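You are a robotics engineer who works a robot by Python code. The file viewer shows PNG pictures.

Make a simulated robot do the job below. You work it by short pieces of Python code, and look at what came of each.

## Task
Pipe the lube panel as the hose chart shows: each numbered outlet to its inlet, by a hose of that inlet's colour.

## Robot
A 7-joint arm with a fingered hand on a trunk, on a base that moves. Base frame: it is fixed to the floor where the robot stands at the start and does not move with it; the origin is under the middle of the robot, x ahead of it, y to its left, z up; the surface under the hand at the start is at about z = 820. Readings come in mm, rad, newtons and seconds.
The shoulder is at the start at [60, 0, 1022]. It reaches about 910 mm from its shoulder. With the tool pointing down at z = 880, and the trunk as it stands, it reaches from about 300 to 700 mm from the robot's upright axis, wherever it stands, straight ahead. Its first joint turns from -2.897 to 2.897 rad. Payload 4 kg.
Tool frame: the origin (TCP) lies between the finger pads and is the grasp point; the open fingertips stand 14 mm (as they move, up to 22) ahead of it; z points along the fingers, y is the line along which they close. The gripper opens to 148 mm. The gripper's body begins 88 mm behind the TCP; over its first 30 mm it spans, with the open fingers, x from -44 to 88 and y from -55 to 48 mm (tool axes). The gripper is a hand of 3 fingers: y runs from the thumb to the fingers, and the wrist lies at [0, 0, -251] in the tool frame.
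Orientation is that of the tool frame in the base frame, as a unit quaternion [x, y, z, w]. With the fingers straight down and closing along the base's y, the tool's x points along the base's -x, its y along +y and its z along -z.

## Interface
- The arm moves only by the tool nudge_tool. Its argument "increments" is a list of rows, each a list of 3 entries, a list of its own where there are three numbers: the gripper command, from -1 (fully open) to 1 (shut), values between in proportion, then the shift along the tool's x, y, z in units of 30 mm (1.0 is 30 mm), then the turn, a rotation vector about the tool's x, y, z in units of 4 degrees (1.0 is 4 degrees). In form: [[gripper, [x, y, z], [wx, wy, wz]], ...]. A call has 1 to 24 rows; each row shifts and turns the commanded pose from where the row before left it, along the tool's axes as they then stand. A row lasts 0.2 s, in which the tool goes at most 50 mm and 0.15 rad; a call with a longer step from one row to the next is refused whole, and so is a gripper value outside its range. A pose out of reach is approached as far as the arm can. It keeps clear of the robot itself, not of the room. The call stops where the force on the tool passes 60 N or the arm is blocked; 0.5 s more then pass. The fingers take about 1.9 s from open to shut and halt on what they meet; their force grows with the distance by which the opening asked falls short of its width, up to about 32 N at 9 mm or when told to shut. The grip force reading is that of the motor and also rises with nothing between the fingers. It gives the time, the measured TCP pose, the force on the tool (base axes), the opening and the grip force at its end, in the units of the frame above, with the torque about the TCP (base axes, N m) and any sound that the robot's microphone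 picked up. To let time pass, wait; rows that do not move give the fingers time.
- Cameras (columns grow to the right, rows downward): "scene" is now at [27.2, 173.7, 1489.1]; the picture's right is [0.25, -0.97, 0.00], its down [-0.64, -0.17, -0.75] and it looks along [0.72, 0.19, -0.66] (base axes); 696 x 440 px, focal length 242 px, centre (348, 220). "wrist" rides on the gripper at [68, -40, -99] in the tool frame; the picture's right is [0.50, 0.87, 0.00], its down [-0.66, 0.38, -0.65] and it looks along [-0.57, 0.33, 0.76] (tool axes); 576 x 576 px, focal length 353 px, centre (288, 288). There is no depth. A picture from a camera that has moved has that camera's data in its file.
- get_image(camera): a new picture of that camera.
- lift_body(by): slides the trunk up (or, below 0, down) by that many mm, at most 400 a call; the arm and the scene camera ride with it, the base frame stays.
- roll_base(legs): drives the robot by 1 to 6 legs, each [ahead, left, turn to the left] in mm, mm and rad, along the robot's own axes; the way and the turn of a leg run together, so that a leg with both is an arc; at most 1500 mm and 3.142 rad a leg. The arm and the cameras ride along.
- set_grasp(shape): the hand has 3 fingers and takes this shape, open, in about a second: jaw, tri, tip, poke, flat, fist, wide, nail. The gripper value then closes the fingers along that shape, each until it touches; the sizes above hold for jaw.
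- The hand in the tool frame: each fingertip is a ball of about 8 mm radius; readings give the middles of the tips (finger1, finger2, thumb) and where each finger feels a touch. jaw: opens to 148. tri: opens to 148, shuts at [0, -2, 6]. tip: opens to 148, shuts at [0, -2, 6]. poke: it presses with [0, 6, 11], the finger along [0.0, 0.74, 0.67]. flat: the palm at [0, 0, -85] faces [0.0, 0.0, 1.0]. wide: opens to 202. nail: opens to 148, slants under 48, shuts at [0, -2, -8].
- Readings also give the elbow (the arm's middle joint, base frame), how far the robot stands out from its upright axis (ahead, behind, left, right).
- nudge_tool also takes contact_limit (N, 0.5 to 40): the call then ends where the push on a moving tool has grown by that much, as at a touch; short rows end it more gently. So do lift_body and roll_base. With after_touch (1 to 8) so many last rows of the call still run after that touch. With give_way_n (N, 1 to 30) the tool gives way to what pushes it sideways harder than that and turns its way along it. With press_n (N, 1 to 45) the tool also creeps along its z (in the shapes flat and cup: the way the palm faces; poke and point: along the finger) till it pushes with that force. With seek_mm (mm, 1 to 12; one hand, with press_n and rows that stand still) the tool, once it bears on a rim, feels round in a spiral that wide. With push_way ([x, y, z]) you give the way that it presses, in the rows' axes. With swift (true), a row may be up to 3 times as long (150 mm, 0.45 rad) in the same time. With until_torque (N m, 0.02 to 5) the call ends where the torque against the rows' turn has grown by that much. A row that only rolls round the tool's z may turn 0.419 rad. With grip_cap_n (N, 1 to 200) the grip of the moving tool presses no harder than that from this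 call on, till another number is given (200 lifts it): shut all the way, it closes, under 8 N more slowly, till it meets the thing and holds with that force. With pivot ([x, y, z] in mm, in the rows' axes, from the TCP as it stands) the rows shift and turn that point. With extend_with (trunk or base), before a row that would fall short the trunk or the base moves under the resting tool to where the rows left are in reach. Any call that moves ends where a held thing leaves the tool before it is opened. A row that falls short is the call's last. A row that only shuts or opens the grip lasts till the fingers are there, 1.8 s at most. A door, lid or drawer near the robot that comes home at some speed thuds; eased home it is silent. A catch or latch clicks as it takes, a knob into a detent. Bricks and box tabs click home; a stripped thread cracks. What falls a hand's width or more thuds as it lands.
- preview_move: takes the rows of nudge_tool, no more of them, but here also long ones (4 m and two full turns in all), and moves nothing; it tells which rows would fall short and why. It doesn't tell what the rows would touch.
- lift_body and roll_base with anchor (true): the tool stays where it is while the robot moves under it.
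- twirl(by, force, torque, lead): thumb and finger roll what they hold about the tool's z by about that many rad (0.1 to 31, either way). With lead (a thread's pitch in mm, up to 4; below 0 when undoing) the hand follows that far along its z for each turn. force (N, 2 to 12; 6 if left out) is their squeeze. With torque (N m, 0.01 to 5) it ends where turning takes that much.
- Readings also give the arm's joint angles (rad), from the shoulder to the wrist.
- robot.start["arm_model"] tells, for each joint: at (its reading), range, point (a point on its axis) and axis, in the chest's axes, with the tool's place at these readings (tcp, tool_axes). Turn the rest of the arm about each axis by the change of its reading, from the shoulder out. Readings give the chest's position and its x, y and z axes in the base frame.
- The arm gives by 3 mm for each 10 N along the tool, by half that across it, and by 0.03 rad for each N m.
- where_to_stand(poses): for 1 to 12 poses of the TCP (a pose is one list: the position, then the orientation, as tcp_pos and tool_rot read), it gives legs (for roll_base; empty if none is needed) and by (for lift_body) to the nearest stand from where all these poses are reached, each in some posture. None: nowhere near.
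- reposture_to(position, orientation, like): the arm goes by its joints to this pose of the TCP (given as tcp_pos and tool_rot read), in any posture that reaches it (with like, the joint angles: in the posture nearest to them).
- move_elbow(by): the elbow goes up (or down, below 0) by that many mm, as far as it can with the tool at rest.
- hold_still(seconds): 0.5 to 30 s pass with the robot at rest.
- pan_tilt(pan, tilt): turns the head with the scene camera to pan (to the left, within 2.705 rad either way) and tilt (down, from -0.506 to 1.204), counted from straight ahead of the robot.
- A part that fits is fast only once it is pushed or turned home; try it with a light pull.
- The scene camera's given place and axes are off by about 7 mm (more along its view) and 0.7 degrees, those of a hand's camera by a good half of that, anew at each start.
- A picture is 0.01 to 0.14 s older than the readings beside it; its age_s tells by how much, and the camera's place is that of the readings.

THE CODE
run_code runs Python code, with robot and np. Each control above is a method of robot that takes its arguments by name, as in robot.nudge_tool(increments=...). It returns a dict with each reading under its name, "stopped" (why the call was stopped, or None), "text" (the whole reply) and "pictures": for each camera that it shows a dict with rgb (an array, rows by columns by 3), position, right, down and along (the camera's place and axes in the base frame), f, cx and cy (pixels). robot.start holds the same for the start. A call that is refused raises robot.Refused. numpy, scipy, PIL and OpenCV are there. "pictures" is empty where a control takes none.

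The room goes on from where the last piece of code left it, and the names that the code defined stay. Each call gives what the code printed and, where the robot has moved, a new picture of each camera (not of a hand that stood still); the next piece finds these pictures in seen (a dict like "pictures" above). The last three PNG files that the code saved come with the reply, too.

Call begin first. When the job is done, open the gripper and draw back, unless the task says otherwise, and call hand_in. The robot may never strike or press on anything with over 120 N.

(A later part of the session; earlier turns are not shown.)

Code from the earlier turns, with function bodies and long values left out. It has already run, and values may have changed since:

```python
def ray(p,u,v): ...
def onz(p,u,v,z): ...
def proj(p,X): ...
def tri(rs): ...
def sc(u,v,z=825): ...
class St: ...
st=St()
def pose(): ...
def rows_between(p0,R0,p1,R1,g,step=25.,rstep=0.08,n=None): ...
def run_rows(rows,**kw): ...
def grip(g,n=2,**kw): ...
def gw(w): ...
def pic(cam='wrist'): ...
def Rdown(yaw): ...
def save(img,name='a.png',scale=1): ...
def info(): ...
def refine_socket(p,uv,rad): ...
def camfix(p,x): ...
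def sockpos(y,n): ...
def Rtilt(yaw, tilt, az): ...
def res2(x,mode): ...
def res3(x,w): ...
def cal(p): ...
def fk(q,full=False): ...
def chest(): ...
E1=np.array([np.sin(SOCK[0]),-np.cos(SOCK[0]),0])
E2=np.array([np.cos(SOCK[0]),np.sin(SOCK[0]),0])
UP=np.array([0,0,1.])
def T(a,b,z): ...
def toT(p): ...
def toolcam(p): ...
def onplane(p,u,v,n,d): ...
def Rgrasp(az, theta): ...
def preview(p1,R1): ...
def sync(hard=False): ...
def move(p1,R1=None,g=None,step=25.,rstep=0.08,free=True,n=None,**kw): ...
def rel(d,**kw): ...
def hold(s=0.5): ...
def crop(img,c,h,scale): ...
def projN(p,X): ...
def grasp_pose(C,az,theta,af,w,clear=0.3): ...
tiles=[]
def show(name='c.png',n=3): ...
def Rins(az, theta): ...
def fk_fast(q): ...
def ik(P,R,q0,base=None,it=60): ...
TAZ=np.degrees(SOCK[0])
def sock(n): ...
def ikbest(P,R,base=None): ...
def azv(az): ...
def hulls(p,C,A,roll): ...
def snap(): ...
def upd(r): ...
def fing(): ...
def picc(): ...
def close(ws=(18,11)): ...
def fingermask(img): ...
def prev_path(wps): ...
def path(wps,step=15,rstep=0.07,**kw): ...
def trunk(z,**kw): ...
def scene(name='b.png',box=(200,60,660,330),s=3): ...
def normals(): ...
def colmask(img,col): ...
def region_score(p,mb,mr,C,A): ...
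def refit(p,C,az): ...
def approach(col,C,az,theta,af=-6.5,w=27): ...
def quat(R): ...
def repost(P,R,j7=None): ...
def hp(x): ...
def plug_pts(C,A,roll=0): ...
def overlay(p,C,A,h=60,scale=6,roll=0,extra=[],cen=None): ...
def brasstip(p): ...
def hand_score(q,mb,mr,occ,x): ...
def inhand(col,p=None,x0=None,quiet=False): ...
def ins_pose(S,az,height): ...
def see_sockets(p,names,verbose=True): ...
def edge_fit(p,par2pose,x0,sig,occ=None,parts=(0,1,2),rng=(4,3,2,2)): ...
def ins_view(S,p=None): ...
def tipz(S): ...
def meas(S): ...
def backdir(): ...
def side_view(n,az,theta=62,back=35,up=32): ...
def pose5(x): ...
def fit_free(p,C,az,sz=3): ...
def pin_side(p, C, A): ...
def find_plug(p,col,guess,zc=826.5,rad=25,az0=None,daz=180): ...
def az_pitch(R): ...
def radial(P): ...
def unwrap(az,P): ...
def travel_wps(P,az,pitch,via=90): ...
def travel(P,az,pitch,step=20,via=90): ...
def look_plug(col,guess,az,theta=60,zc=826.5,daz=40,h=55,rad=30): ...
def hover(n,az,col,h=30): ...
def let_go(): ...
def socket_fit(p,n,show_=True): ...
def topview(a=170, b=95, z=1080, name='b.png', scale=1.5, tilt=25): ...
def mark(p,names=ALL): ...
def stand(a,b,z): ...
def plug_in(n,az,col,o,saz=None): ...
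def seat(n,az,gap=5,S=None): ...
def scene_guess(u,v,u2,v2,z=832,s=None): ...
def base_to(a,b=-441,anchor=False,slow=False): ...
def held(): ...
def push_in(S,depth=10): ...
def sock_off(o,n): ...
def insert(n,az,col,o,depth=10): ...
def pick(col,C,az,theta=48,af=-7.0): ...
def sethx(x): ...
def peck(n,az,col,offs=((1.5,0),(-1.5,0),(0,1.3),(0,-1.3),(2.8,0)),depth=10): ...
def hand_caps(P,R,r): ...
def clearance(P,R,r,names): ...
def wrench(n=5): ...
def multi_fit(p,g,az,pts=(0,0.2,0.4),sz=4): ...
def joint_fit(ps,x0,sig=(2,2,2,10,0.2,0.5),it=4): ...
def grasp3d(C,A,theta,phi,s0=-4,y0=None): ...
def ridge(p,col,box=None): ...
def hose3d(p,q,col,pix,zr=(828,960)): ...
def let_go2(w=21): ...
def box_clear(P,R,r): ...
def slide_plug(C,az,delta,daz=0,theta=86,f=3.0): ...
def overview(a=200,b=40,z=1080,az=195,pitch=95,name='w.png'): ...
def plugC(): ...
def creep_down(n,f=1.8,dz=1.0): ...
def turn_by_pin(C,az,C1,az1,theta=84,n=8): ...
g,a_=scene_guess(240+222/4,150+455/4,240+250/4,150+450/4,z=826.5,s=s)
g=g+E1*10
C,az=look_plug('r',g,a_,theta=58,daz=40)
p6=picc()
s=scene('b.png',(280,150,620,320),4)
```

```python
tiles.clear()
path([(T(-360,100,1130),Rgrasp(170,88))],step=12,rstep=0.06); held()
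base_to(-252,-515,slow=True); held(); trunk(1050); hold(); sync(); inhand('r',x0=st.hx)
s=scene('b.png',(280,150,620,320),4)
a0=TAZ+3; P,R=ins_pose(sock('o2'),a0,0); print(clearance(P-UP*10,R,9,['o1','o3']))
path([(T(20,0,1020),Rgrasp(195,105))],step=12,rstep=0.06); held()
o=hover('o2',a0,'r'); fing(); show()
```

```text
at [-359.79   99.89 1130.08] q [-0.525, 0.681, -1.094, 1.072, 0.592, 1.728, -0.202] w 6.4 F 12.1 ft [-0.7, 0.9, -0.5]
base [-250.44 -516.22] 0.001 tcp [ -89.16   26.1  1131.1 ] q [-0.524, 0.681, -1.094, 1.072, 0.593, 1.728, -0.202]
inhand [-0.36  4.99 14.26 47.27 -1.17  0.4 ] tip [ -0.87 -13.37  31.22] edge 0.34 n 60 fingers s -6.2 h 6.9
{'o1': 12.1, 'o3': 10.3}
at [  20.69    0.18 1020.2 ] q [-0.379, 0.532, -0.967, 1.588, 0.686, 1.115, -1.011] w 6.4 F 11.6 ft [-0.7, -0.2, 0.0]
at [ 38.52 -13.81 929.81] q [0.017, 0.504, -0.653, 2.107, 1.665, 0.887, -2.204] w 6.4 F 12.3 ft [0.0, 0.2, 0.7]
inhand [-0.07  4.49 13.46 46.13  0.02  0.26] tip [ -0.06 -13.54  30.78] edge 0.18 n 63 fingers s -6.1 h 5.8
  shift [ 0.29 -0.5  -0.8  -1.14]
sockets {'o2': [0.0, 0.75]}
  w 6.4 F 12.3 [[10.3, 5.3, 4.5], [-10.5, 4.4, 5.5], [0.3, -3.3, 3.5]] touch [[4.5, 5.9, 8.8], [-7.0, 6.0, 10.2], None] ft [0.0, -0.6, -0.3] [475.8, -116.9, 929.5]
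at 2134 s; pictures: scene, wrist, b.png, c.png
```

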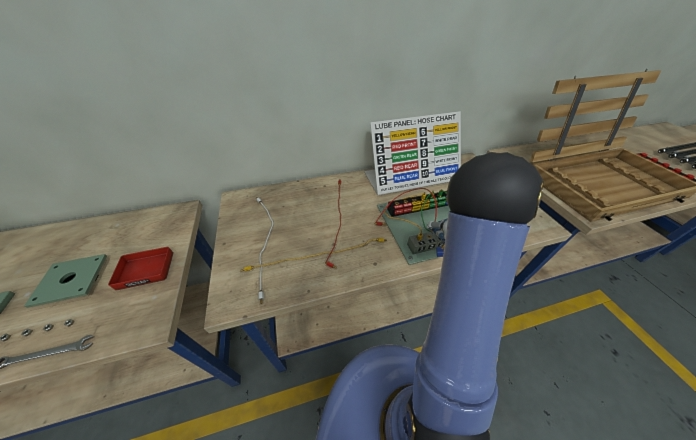

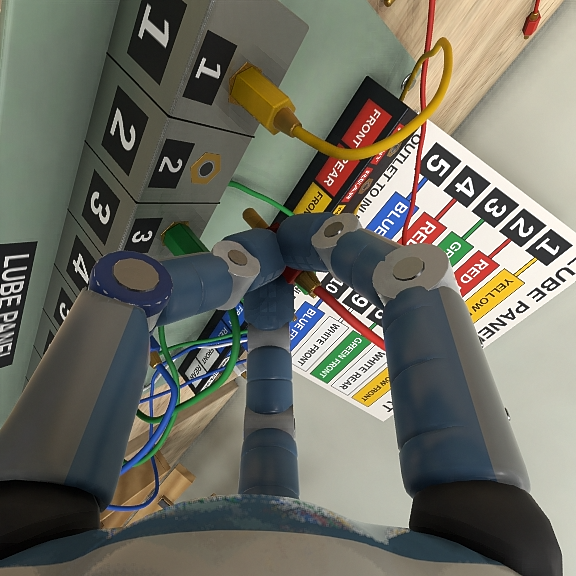

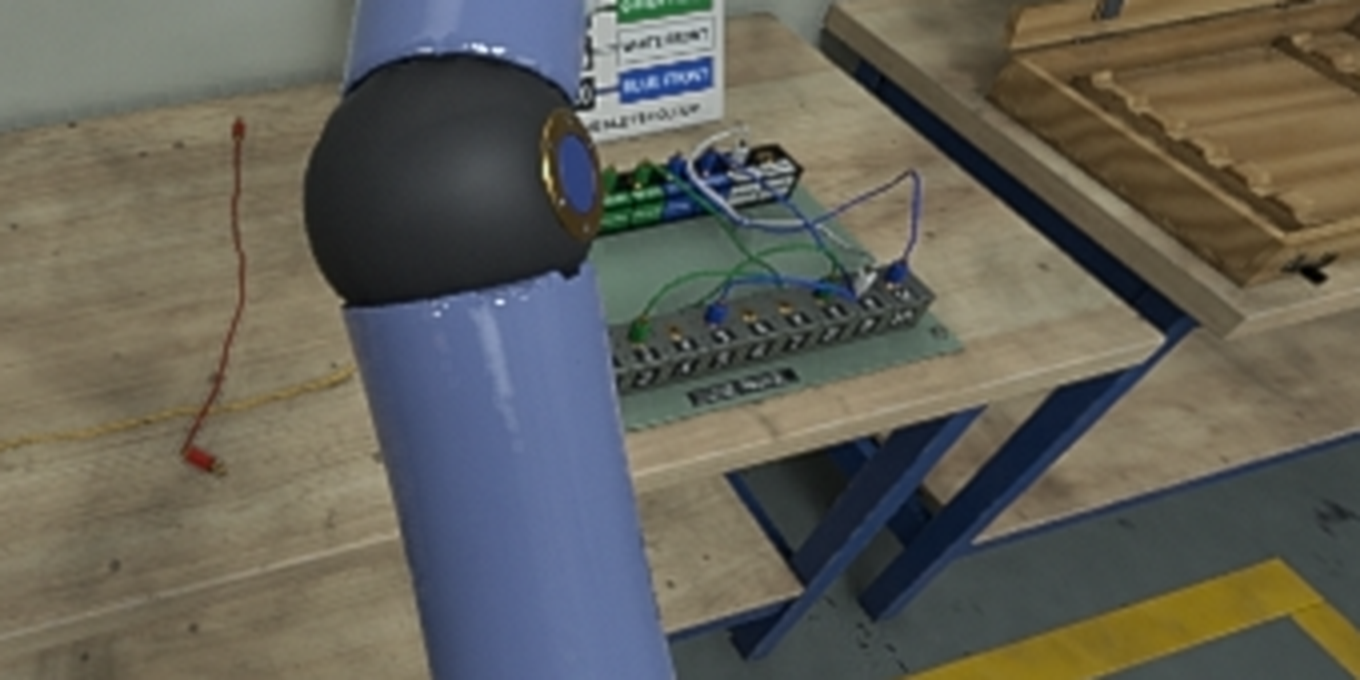

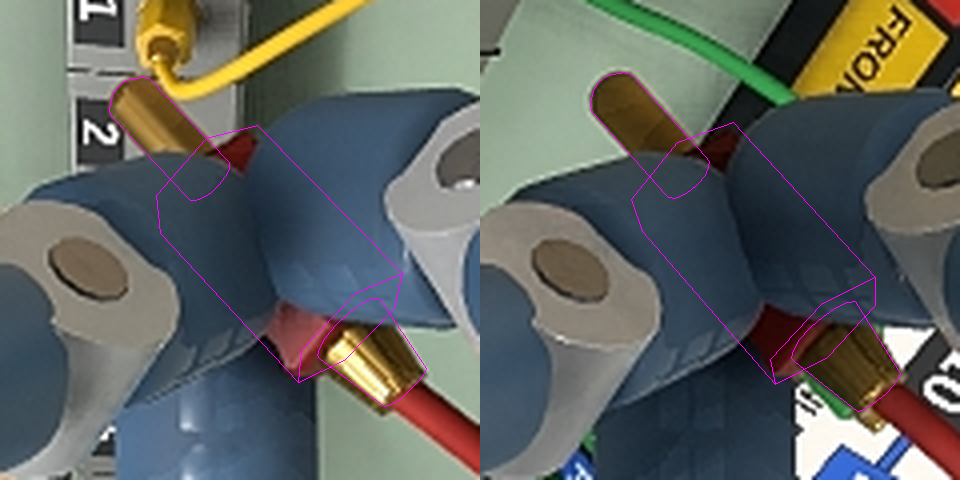

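```python
tiles.clear()
d,F=insert('o2',a0,'r',o); ins_view(st.S)
if d>=7: let_go(); seat('o2',TAZ)
show()
```

```text
-1.2/-0.5;  1.9/-0.0;  2.4/1.1;  3.2/2.7;  7.2/2.8;  7.8/3.7;  9.3/6.4;  9.4/8.4;[-1.53, -0.24, 8.37]
  w 6.6 F 11.8 [[10.4, 5.0, 4.6], [-11.0, 4.8, 4.9], [0.3, -1.9, 3.4]] touch [[4.4, 6.9, 9.1], [-5.7, 6.6, 10.3], None] ft [-1.9, -0.7, 8.6] [477.4, -115.5, 890.5]
at [ 38.27   0.38 943.89] q [-0.276, 0.805, -0.92, 1.398, 0.651, 1.26, -0.972] w 25.0 F 0.1 ft [-0.1, -0.4, 0.3]
  >> heard: snap
  seat o2 43.7/3 43.5/6 41.8/8 41.6/10 39.6/10 37.5/8* 36.0/10 35.7/13 35.4/17 35.1/20 35.2/22 [-0.77, 1.5, 22.01] w 7.9 tips z 4.4
at 2171 s; pictures: scene, wrist, c.png
```

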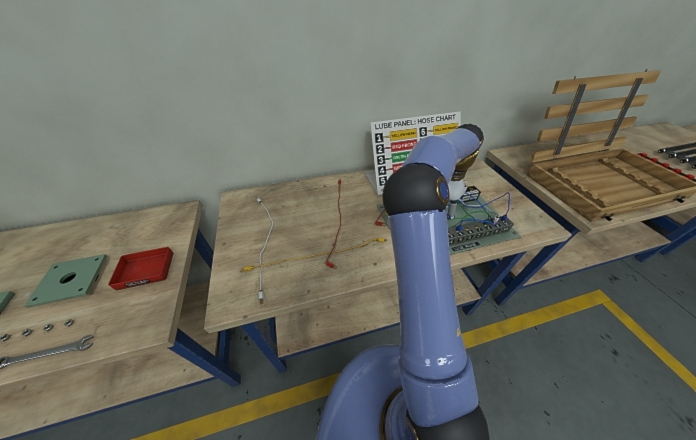

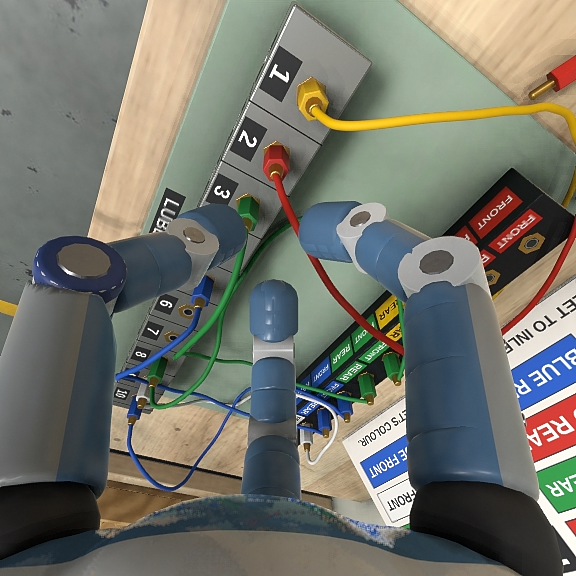

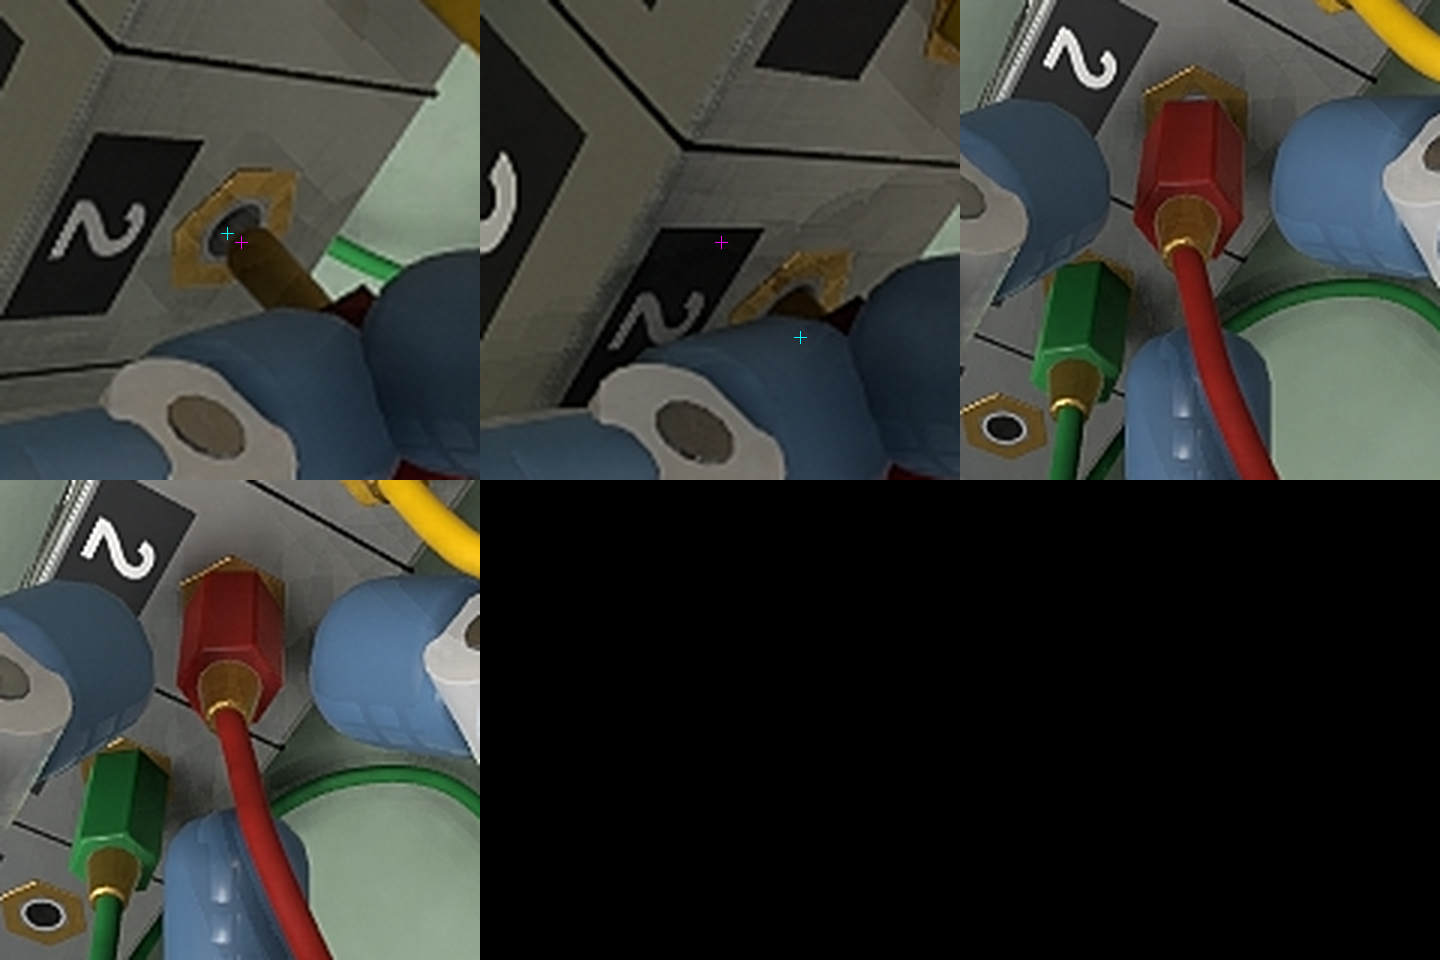

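```python
tiles.clear()
move(st.cp+UP*80,step=12)
base_to(-230,-441); trunk(1070)
pv1=overview(-70,100,1040)
s=scene('b.png',(300,150,560,320),5)
```

```text
base [-231.02 -440.86] -0.003 tcp [  58.77   76.46 1059.4 ] q [-0.241, 0.717, -0.969, 1.154, 0.578, 1.539, -0.888]
at [ -69.77   99.97 1040.2 ] q [-0.639, 0.579, -0.998, 1.513, 0.553, 1.25, -0.684] w 23.5 F 0.0 ft [0.2, 0.3, 0.1]
at 2180 s; pictures: scene, wrist, w.png, b.png
```

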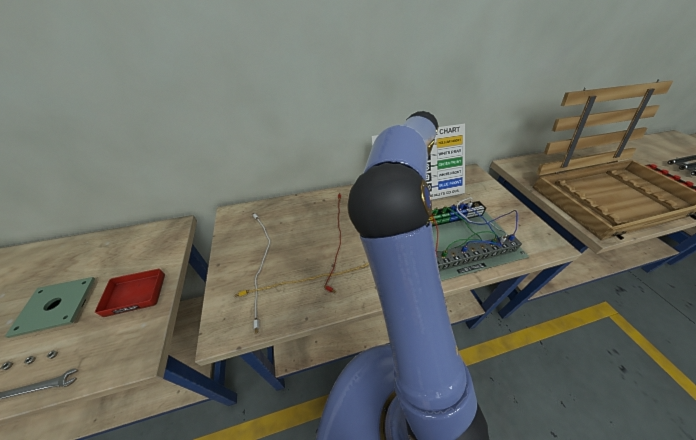

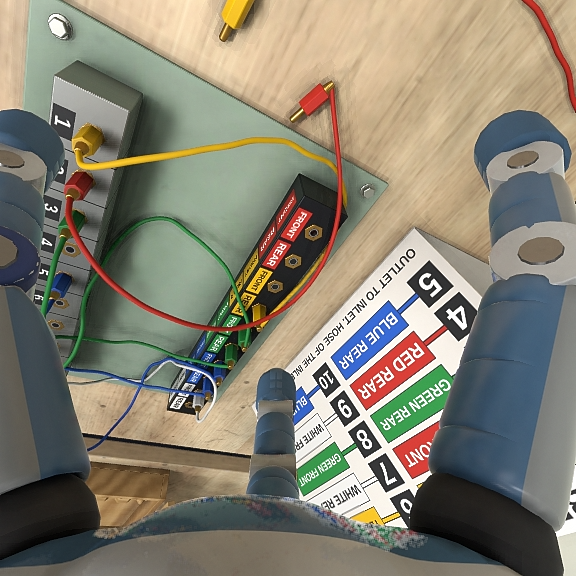

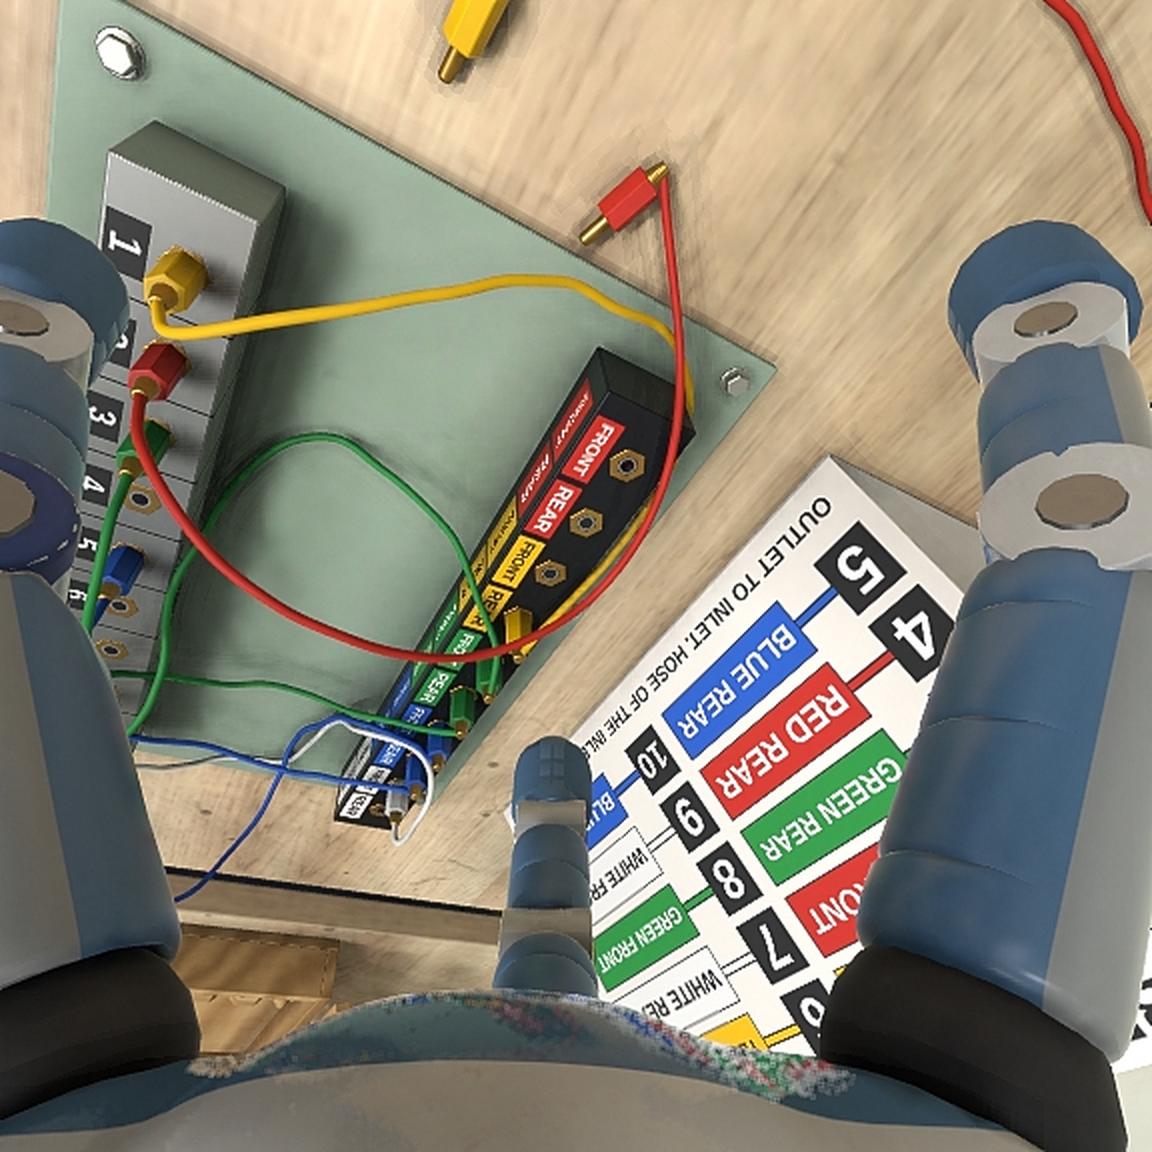

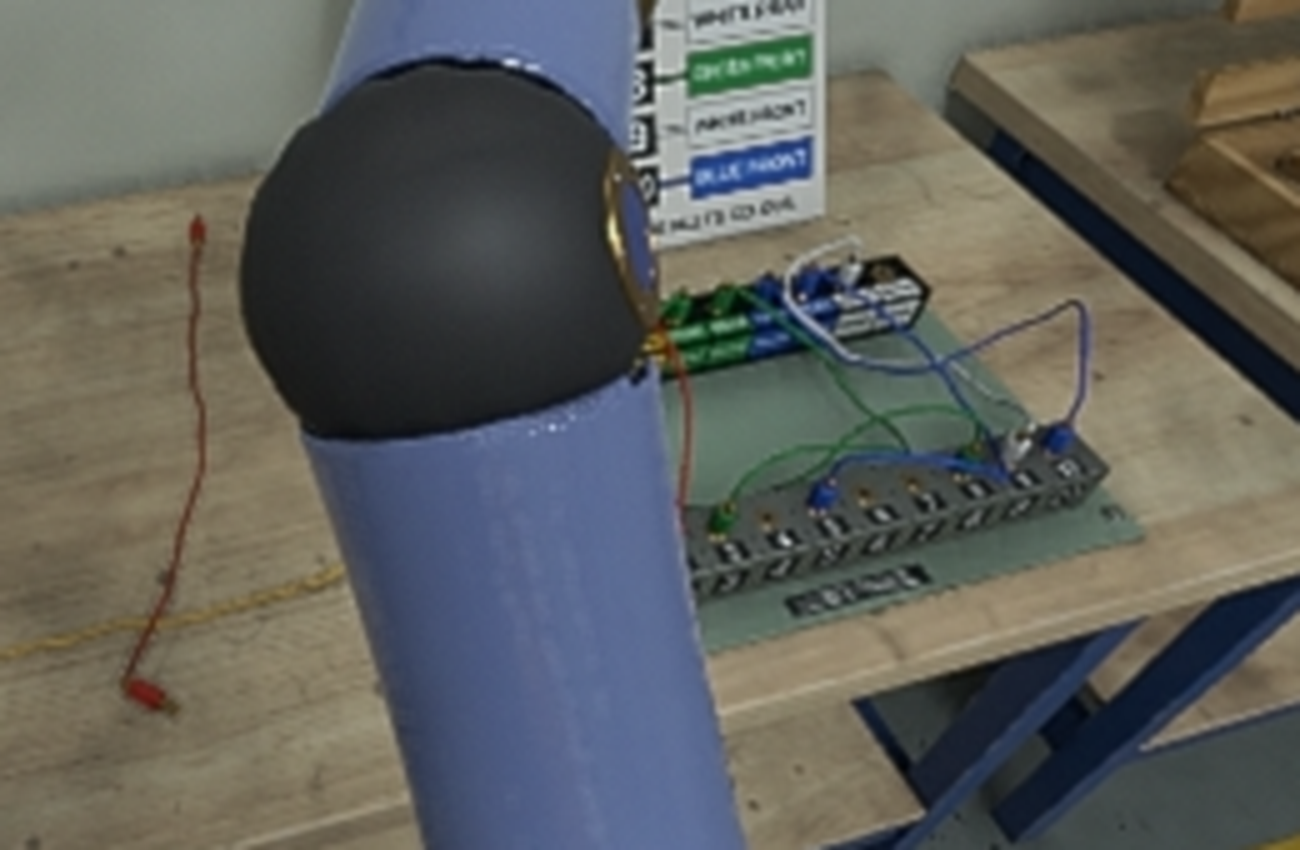

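```python
tiles.clear()
g=onz(pv1,628/2,198/2,826.5); g2=onz(pv1,585/2,240/2,826.5); a_=np.degrees(np.arctan2(*(g2-g)[1::-1]))%360; print(toT(g),a_)
grip(gw(60),n=1); base_to(-380,-435)
travel(np.r_[g[:2]-azv(a_)[:2]*25,1010],a_,70)
C,az=look_plug('r',g,a_,theta=62,daz=40,h=50); p6=picc(); save(p6['rgb'],'w.png',2); show()
for az1 in (205,215,225): print(az1,ikbest(*grasp_pose(T(-150,125,826.5),az1,48,-7,24)))
```

```text
[-89.32 139.46 826.5 ] 267.28192593504644
base [-382.34 -430.7 ] -0.001 tcp [-217.99  106.19 1039.7 ] q [-0.637, 0.581, -0.997, 1.513, 0.553, 1.251, -0.684]
at [-113.47  147.38 1010.15] q [-0.365, 0.848, -0.787, 1.103, 0.225, 1.304, -1.784] w 59.4 F 0.0 ft [0.3, -1.2, 0.2]
at [-96.93 142.03 876.56] q [-0.417, 1.049, -0.784, 1.262, 0.206, 1.004, -1.679] w 59.4 F 0.2 ft [0.1, -0.4, -0.7]
plug r T [-87.86 141.5  826.5 ] az 264.3 score 0.86 pin 0.80/0.00 edge 0.03 n 141
205 (array([-0.07,  1.42, -0.3 ,  0.44, -0.04,  1.87, -0.52]), 44.7, 0.14)
215 (array([-0.04,  1.47,  0.06,  0.33, -0.46,  1.92, -0.59]), 24.3, 0.09)
225 (array([-0.11,  1.52, -0.24,  0.24, -0.26,  1.93, -0.78]), 0, 0.08)
at 2192 s; pictures: scene, wrist, w.png, c.png
```

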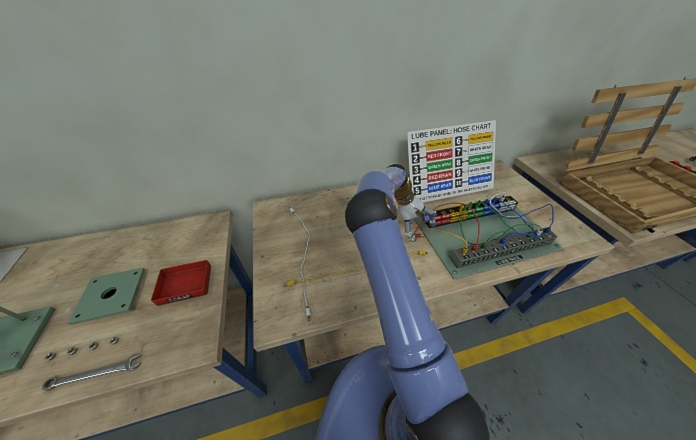

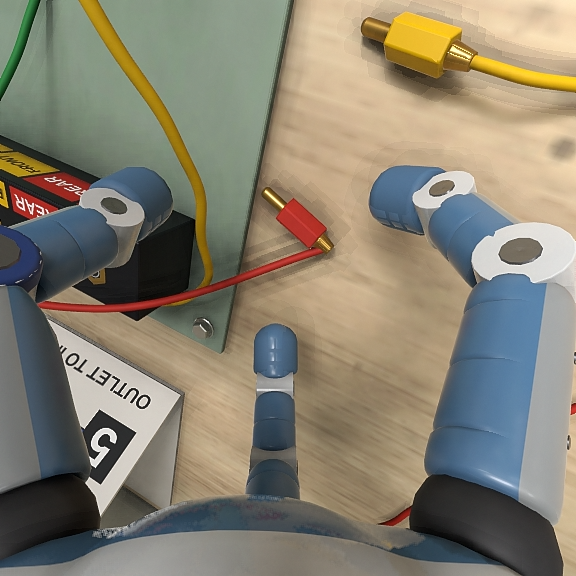

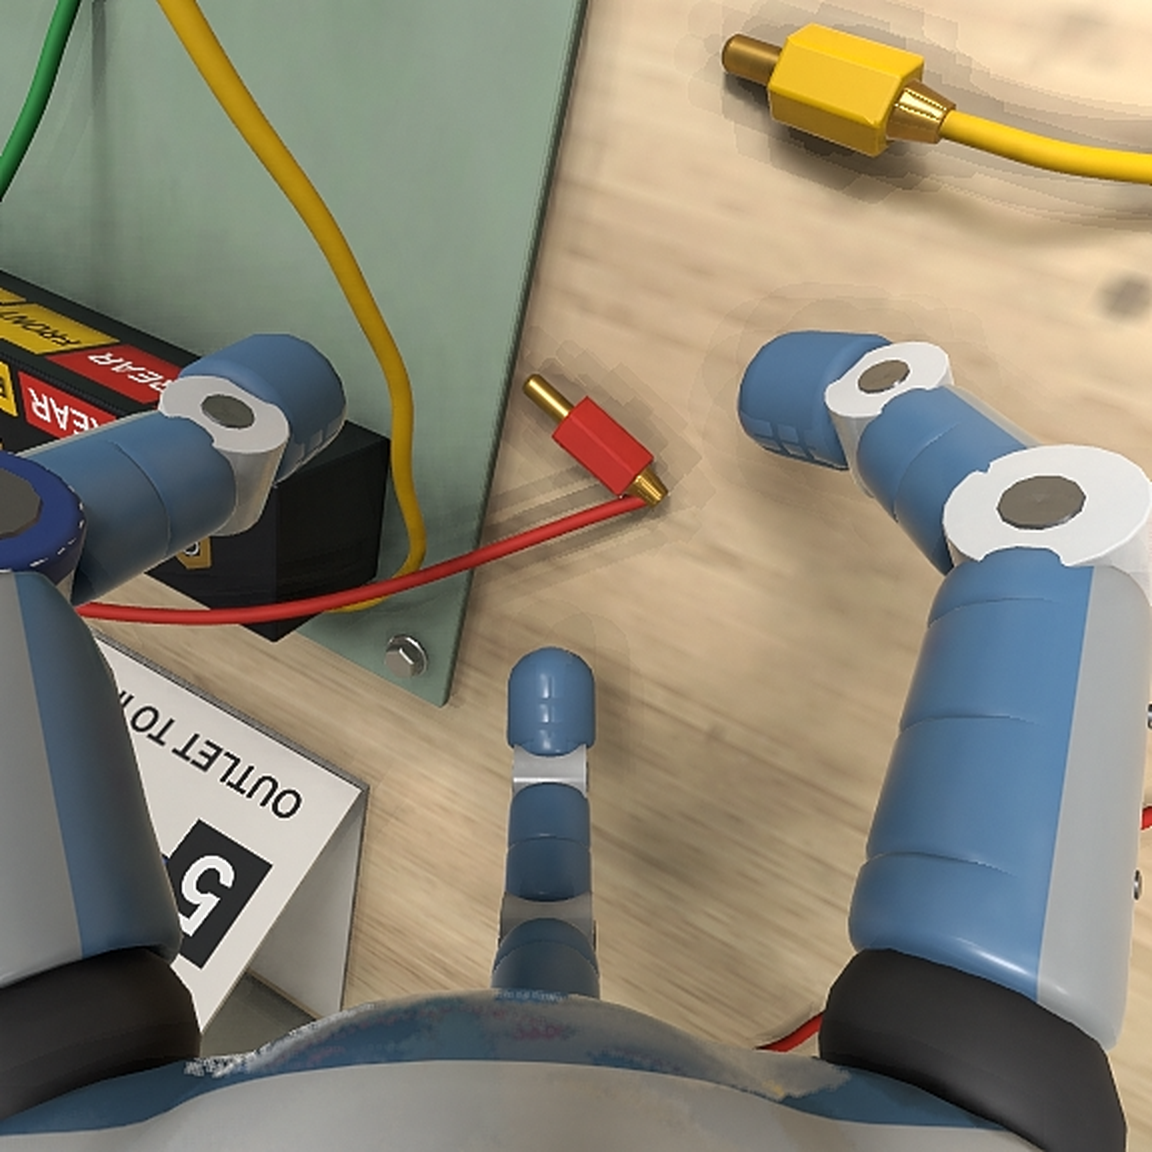

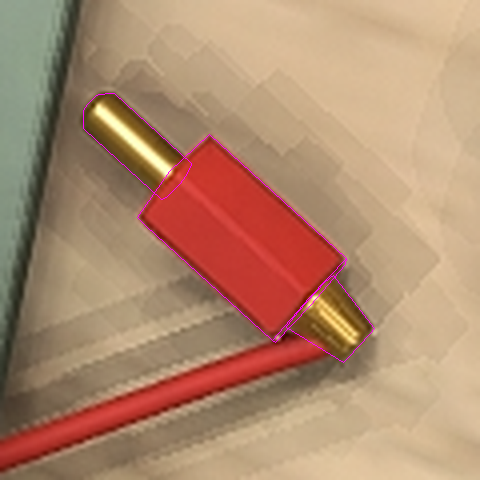

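```python
tiles.clear()
def turn_plug(C,az,C1,az1,theta=74,af=5,n=10):
    P,R=grasp_pose(C,az,theta,af,24); P=P+UP*1.0
    grip(gw(30),n=1,grip_cap_n=3); path([(P+UP*22,R)],step=10); grip(gw(25),n=2); hold(); sync()
    r=move(P,step=2,contact_limit=3,free=False); print('  dz %.1f'%(st.cp[2]-P[2])); snap()
    grip(gw(11),n=4); fing(); snap()
    z=st.cp[2]+0.5; F0=C-azv(az)*19; F1=C1-azv(az1)*19
    for t in np.linspace(0,1,n+1)[1:]:
        a=az+(az1-az)*t; c=F0+(F1-F0)*t+azv(a)*19
        P,R=grasp_pose(c,a,theta,af,24); P[2]=z; r=move(P,R,step=4,rstep=0.06,free=False)
    fing(); snap(); grip(gw(26),n=2); move(st.cp+UP*25,step=5); grip(gw(50),n=1)
C1=T(-160,140,826.5)
print(ikbest(*grasp_pose(C1,115,48,-7,24)),ikbest(*grasp_pose(C1,115,48,-7,24),stand(-200,-435,1070)),ikbest(*grasp_pose(C1,190,74,5,24)))
turn_plug(C,az,C1,115)
show(n=4)
```

```text
(array([0.38, 1.43, 0.25, 0.44, 0.29, 1.79, 0.84]), 0, 0.22) (array([0.22, 1.06, 0.26, 1.23, 0.43, 1.26, 0.87]), 0, 0.74) (array([ 0.08,  1.05,  0.  ,  1.04, -0.07,  1.33, -0.22]), 0, 0.68)
at [-76.9  137.31 859.93] q [-0.23, 1.021, -0.66, 1.218, 0.319, 1.019, -1.787] w 29.9 F 0.1 ft [-0.4, 0.2, 0.0]
  dz 0.0
  w 12.6 F 0.1 [[12.8, 7.1, 5.7], [-12.8, 7.6, 6.4], [0.0, -14.7, 4.9]] touch [[6.7, 8.6, 9.7], [-7.3, 6.1, 10.3], None] ft [0.1, -0.1, 0.5] [590.6, 34.2, 838.4]
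  w 13.2 F 0.1 [[11.9, 7.2, 5.9], [-11.4, 7.1, 4.9], [0.0, -14.7, 4.9]] touch [[6.6, 8.1, 9.3], [-5.9, 7.2, 8.7], None] ft [-0.5, -0.1, 1.7] [565.8, 126.8, 839.3]
at 2218 s; pictures: scene, wrist, c.png
```

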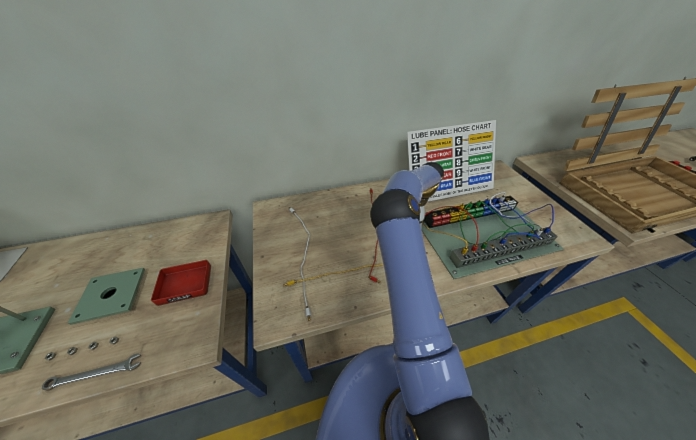

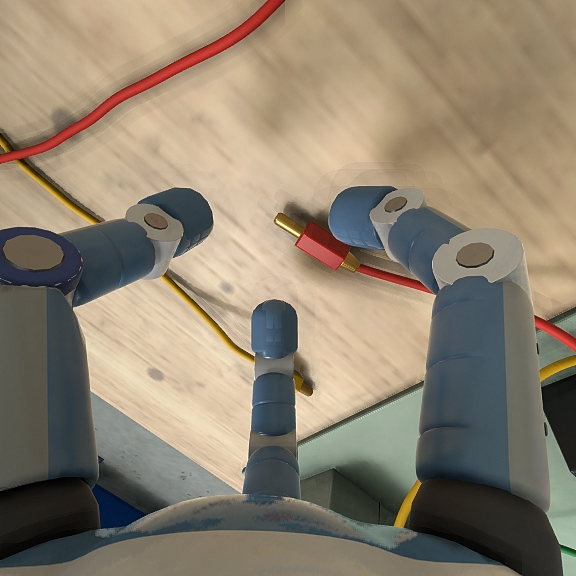

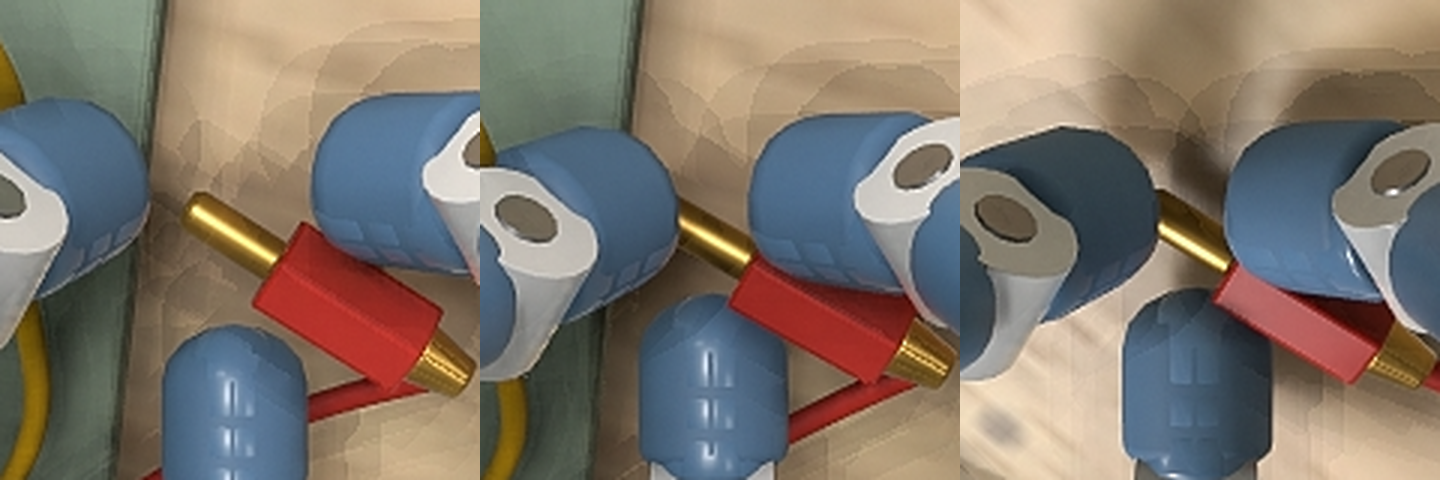

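```python
tiles.clear()
move(st.cp+UP*30,step=10); base_to(-270,-441,anchor=True)
C,az=look_plug('r',C1,115,theta=58,daz=40)
P,R=grasp_pose(C,az,48,-7,27); print(box_clear(P,R,22),ikbest(P,R))
pick('r',C,az,theta=48); show()
```

```text
base [-266.78 -445.54] -0.001 tcp [-171.74  137.74  892.6 ] q [-0.517, 0.993, -0.916, 1.358, 0.969, 1.405, 0.607]
at [-152.33  140.59  882.15] q [-0.248, 1.101, -0.768, 1.138, 1.056, 1.632, 0.574] w 50.2 F 0.0 ft [0.0, 0.6, 0.3]
plug r T [-157.29  141.59  826.5 ] az 117.3 score 0.87 pin 0.93/0.00 edge 0.24 n 136
27.2 (array([0.28, 1.19, 0.26, 0.94, 0.35, 1.48, 0.85]), 0, 0.53)
at [-152.93  142.57  862.14] q [-0.112, 1.234, -0.668, 0.937, 1.103, 1.766, 0.578] w 27.7 F 0.1 ft [0.3, 0.0, 0.2]
  refit [0.07 0.42 0.  ] daz 0.7 edge 0.24 n 130
STOPPED: stopped in row 7: the force on the tool changed by as much as was asked; the commanded pose now lies on the ro
  contact dz -0.4 [[12.0, 10.9, 15.5], [-11.4, 11.0, 14.9], None]
  w 7.9 F 5.3 [[12.6, 5.6, 5.6], [-12.5, 4.7, 5.2], [0.5, -8.3, 4.7]] touch [[7.4, 7.4, 8.2], [-7.4, 7.8, 8.3], [0.3, -3.6, 10.6]] ft [0.3, 0.8, 3.8] [576.1, 109.0, 837.2]
  w 7.6 F 8.3 [[11.0, 4.9, 4.5], [-10.1, 3.7, 4.9], [-0.1, -4.1, 3.4]] touch [[6.2, 4.9, 8.9], [-5.5, 5.5, 7.7], None] ft [1.0, -0.7, 0.0] [574.9, 110.2, 852.3]
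inhand [-0.01  3.89 13.94 48.19 -0.17 -0.01] tip [ -0.09 -14.75  30.61] edge 0.18 n 68 fingers s -6.5 h 6.6
Traceback (most recent call last):
  File "code173", line 6, in <module>
    pick('r',C,az,theta=48); show()
    ~~~~^^^^^^^^^^^^^^^^^^^
  File "code84", line 32, in pick
    if t[0] is None or t[1] is None or st.r['finger_force']<9: show(); raise RuntimeError('not held well')
                                                                       ^^^^^^^^^^^^^^^^^^^^^^^^^^^^^^^^^^^
RuntimeError: not held well
at 2241 s; pictures: scene, wrist, c.png
```

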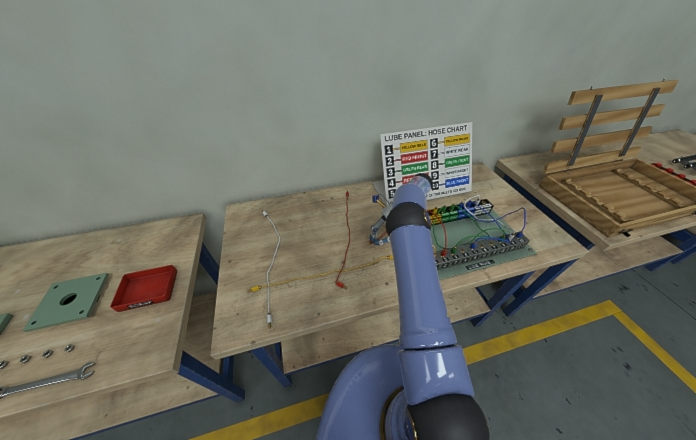

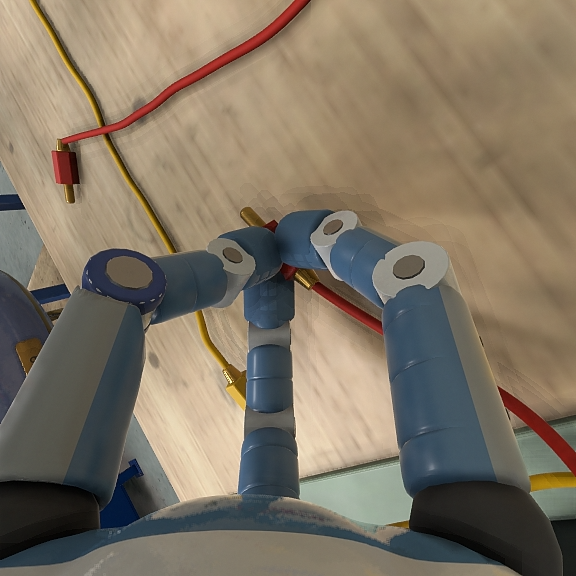

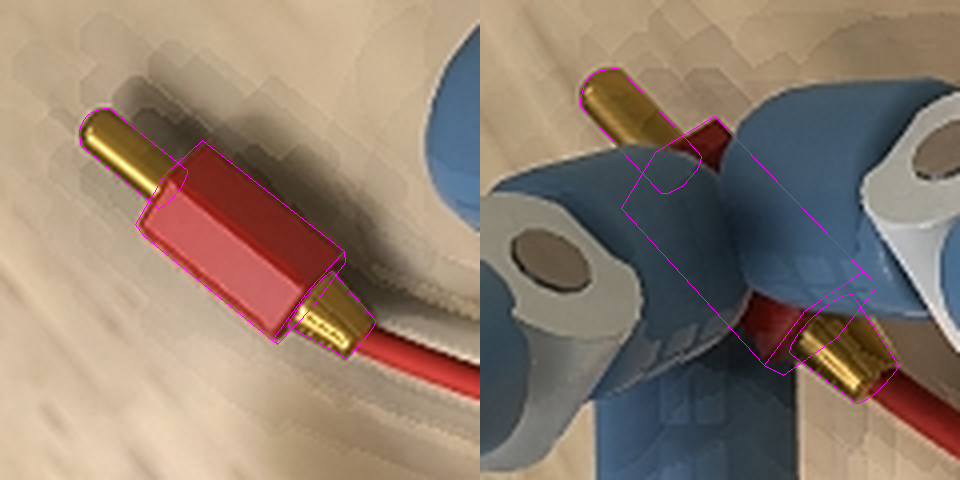

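```python
tiles.clear()
path([(st.cp+UP*60,st.cR),(T(-240,110,970),Rgrasp(130,70)),(T(-320,90,985),Rgrasp(150,85))],step=10,rstep=0.06); held(); hold(); s1=pic('scene')
path([(T(-270,215,985),Rgrasp(180,100)),(T(-110,235,985),Rgrasp(190,115))],step=10,rstep=0.06); held(); hold(); sync(); inhand('r',x0=st.hx); s2=pic('scene')
a0=TAZ-12; print(ikbest(*ins_pose(sock('i1'),a0,0)))
o=hover('i1',a0,'r'); fing(); show()
s3=pic('scene'); save(np.hstack([x['rgb'][160:300,330:490] for x in (s1,s2,s3)]),'b.png',4)
```

```text
at [-319.71   89.75  984.86] q [-0.998, 0.651, -0.925, 1.571, 0.595, 1.271, 0.473] w 7.5 F 8.6 ft [0.2, -0.8, -1.2]
at [-109.71  235.14  985.18] q [-0.431, 0.705, -0.654, 1.41, 0.71, 0.791, -0.609] w 7.5 F 8.3 ft [0.1, -0.2, 0.3]
inhand [ 0.27  3.86 13.99 51.08 -0.49  0.16] tip [  0.06 -15.59  29.7 ] edge 0.17 n 70 fingers s -6.2 h 6.5
(array([-0.07,  0.68, -0.38,  1.97, -0.81, -0.55,  0.74]), 0, 0.6)
at [ -2.52 176.91 929.58] q [0.016, 0.59, -0.283, 1.962, 2.238, 0.45, -2.363] w 7.6 F 8.5 ft [0.7, -0.7, -0.2]
inhand [-0.    3.68 14.56 52.65 -0.09  0.17] tip [ -0.05 -16.19  29.72] edge 0.18 n 72 fingers s -7.0 h 7.6
  shift [-0.27 -0.18  0.56  1.57]
sockets {'i1': [0.25, 0.5], 'i2': [0.0, 0.25]}
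  w 7.6 F 8.6 [[10.0, 4.3, 3.9], [-9.1, 4.9, 4.7], [-0.1, -4.1, 3.4]] touch [[5.6, 3.6, 8.8], [-5.9, 4.6, 8.8], None] ft [1.2, -0.2, 0.4] [648.1, -25.9, 929.1]
at 2260 s; pictures: scene, wrist, c.png, b.png
```

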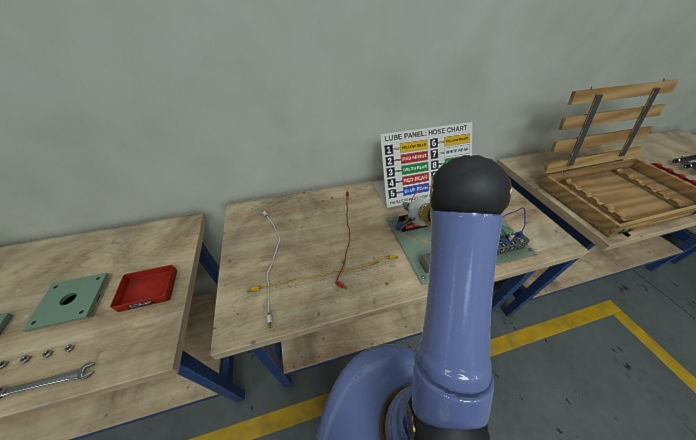

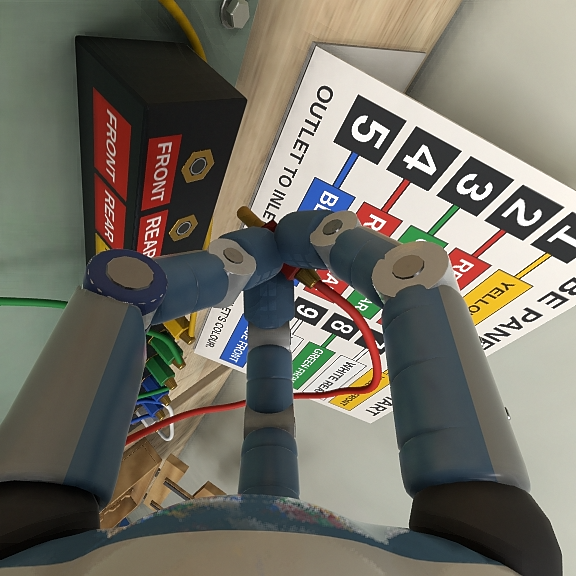

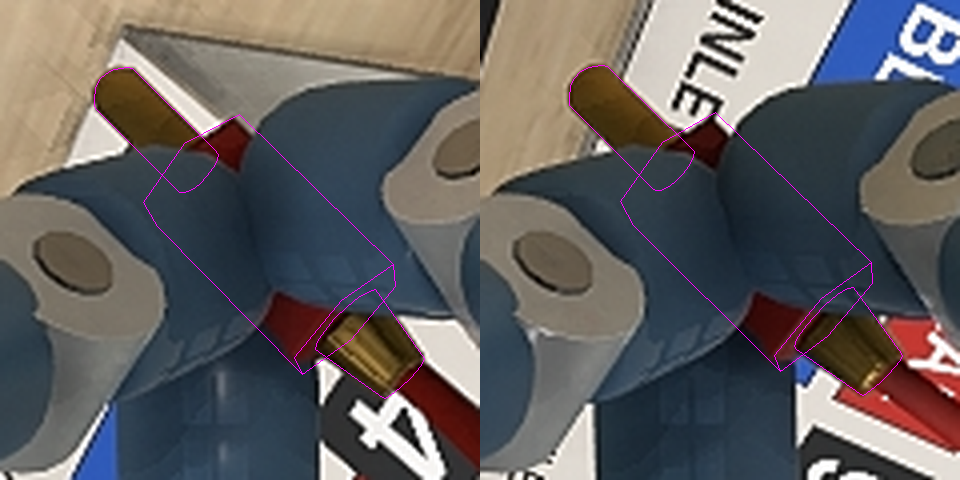

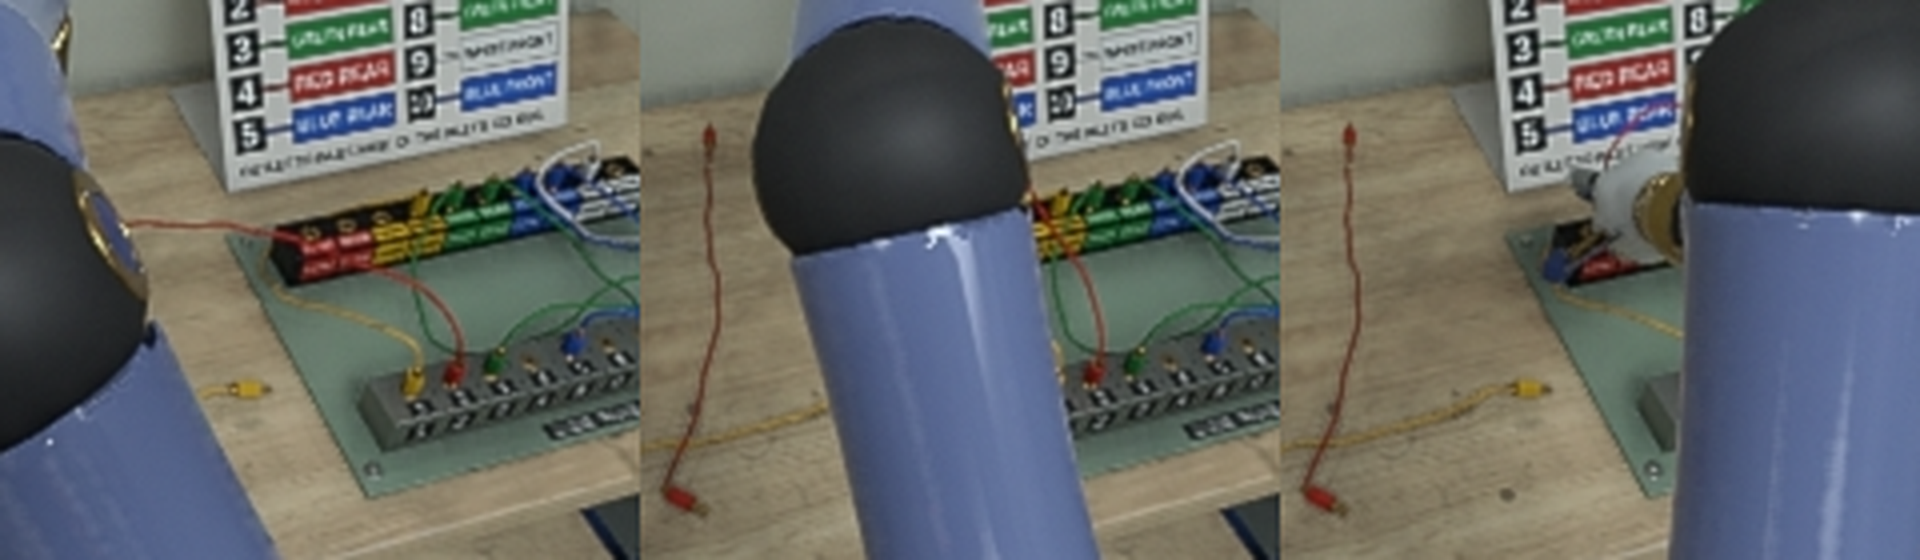

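```python
tiles.clear()
d,F=insert('i1',a0,'r',o); ins_view(st.S)
if d>=7: let_go(); snap(); seat('i1',TAZ)
show()
```

```text
-0.2/0.1;  1.7/2.5;  2.5/5.5;  4.0/6.5;  4.0/7.5;  7.0/8.5;[-0.27, -1.48, 8.52]
  w 8.7 F 12.2 [[8.8, 5.1, 4.7], [-11.4, 4.8, 5.2], [-0.4, -2.0, 1.8]] touch [[4.9, 6.1, 8.3], [-6.0, 5.9, 8.1], None] ft [0.7, -1.0, 8.2] [647.6, -25.9, 892.8]
at 2270 s; pictures: scene, wrist, c.png
```

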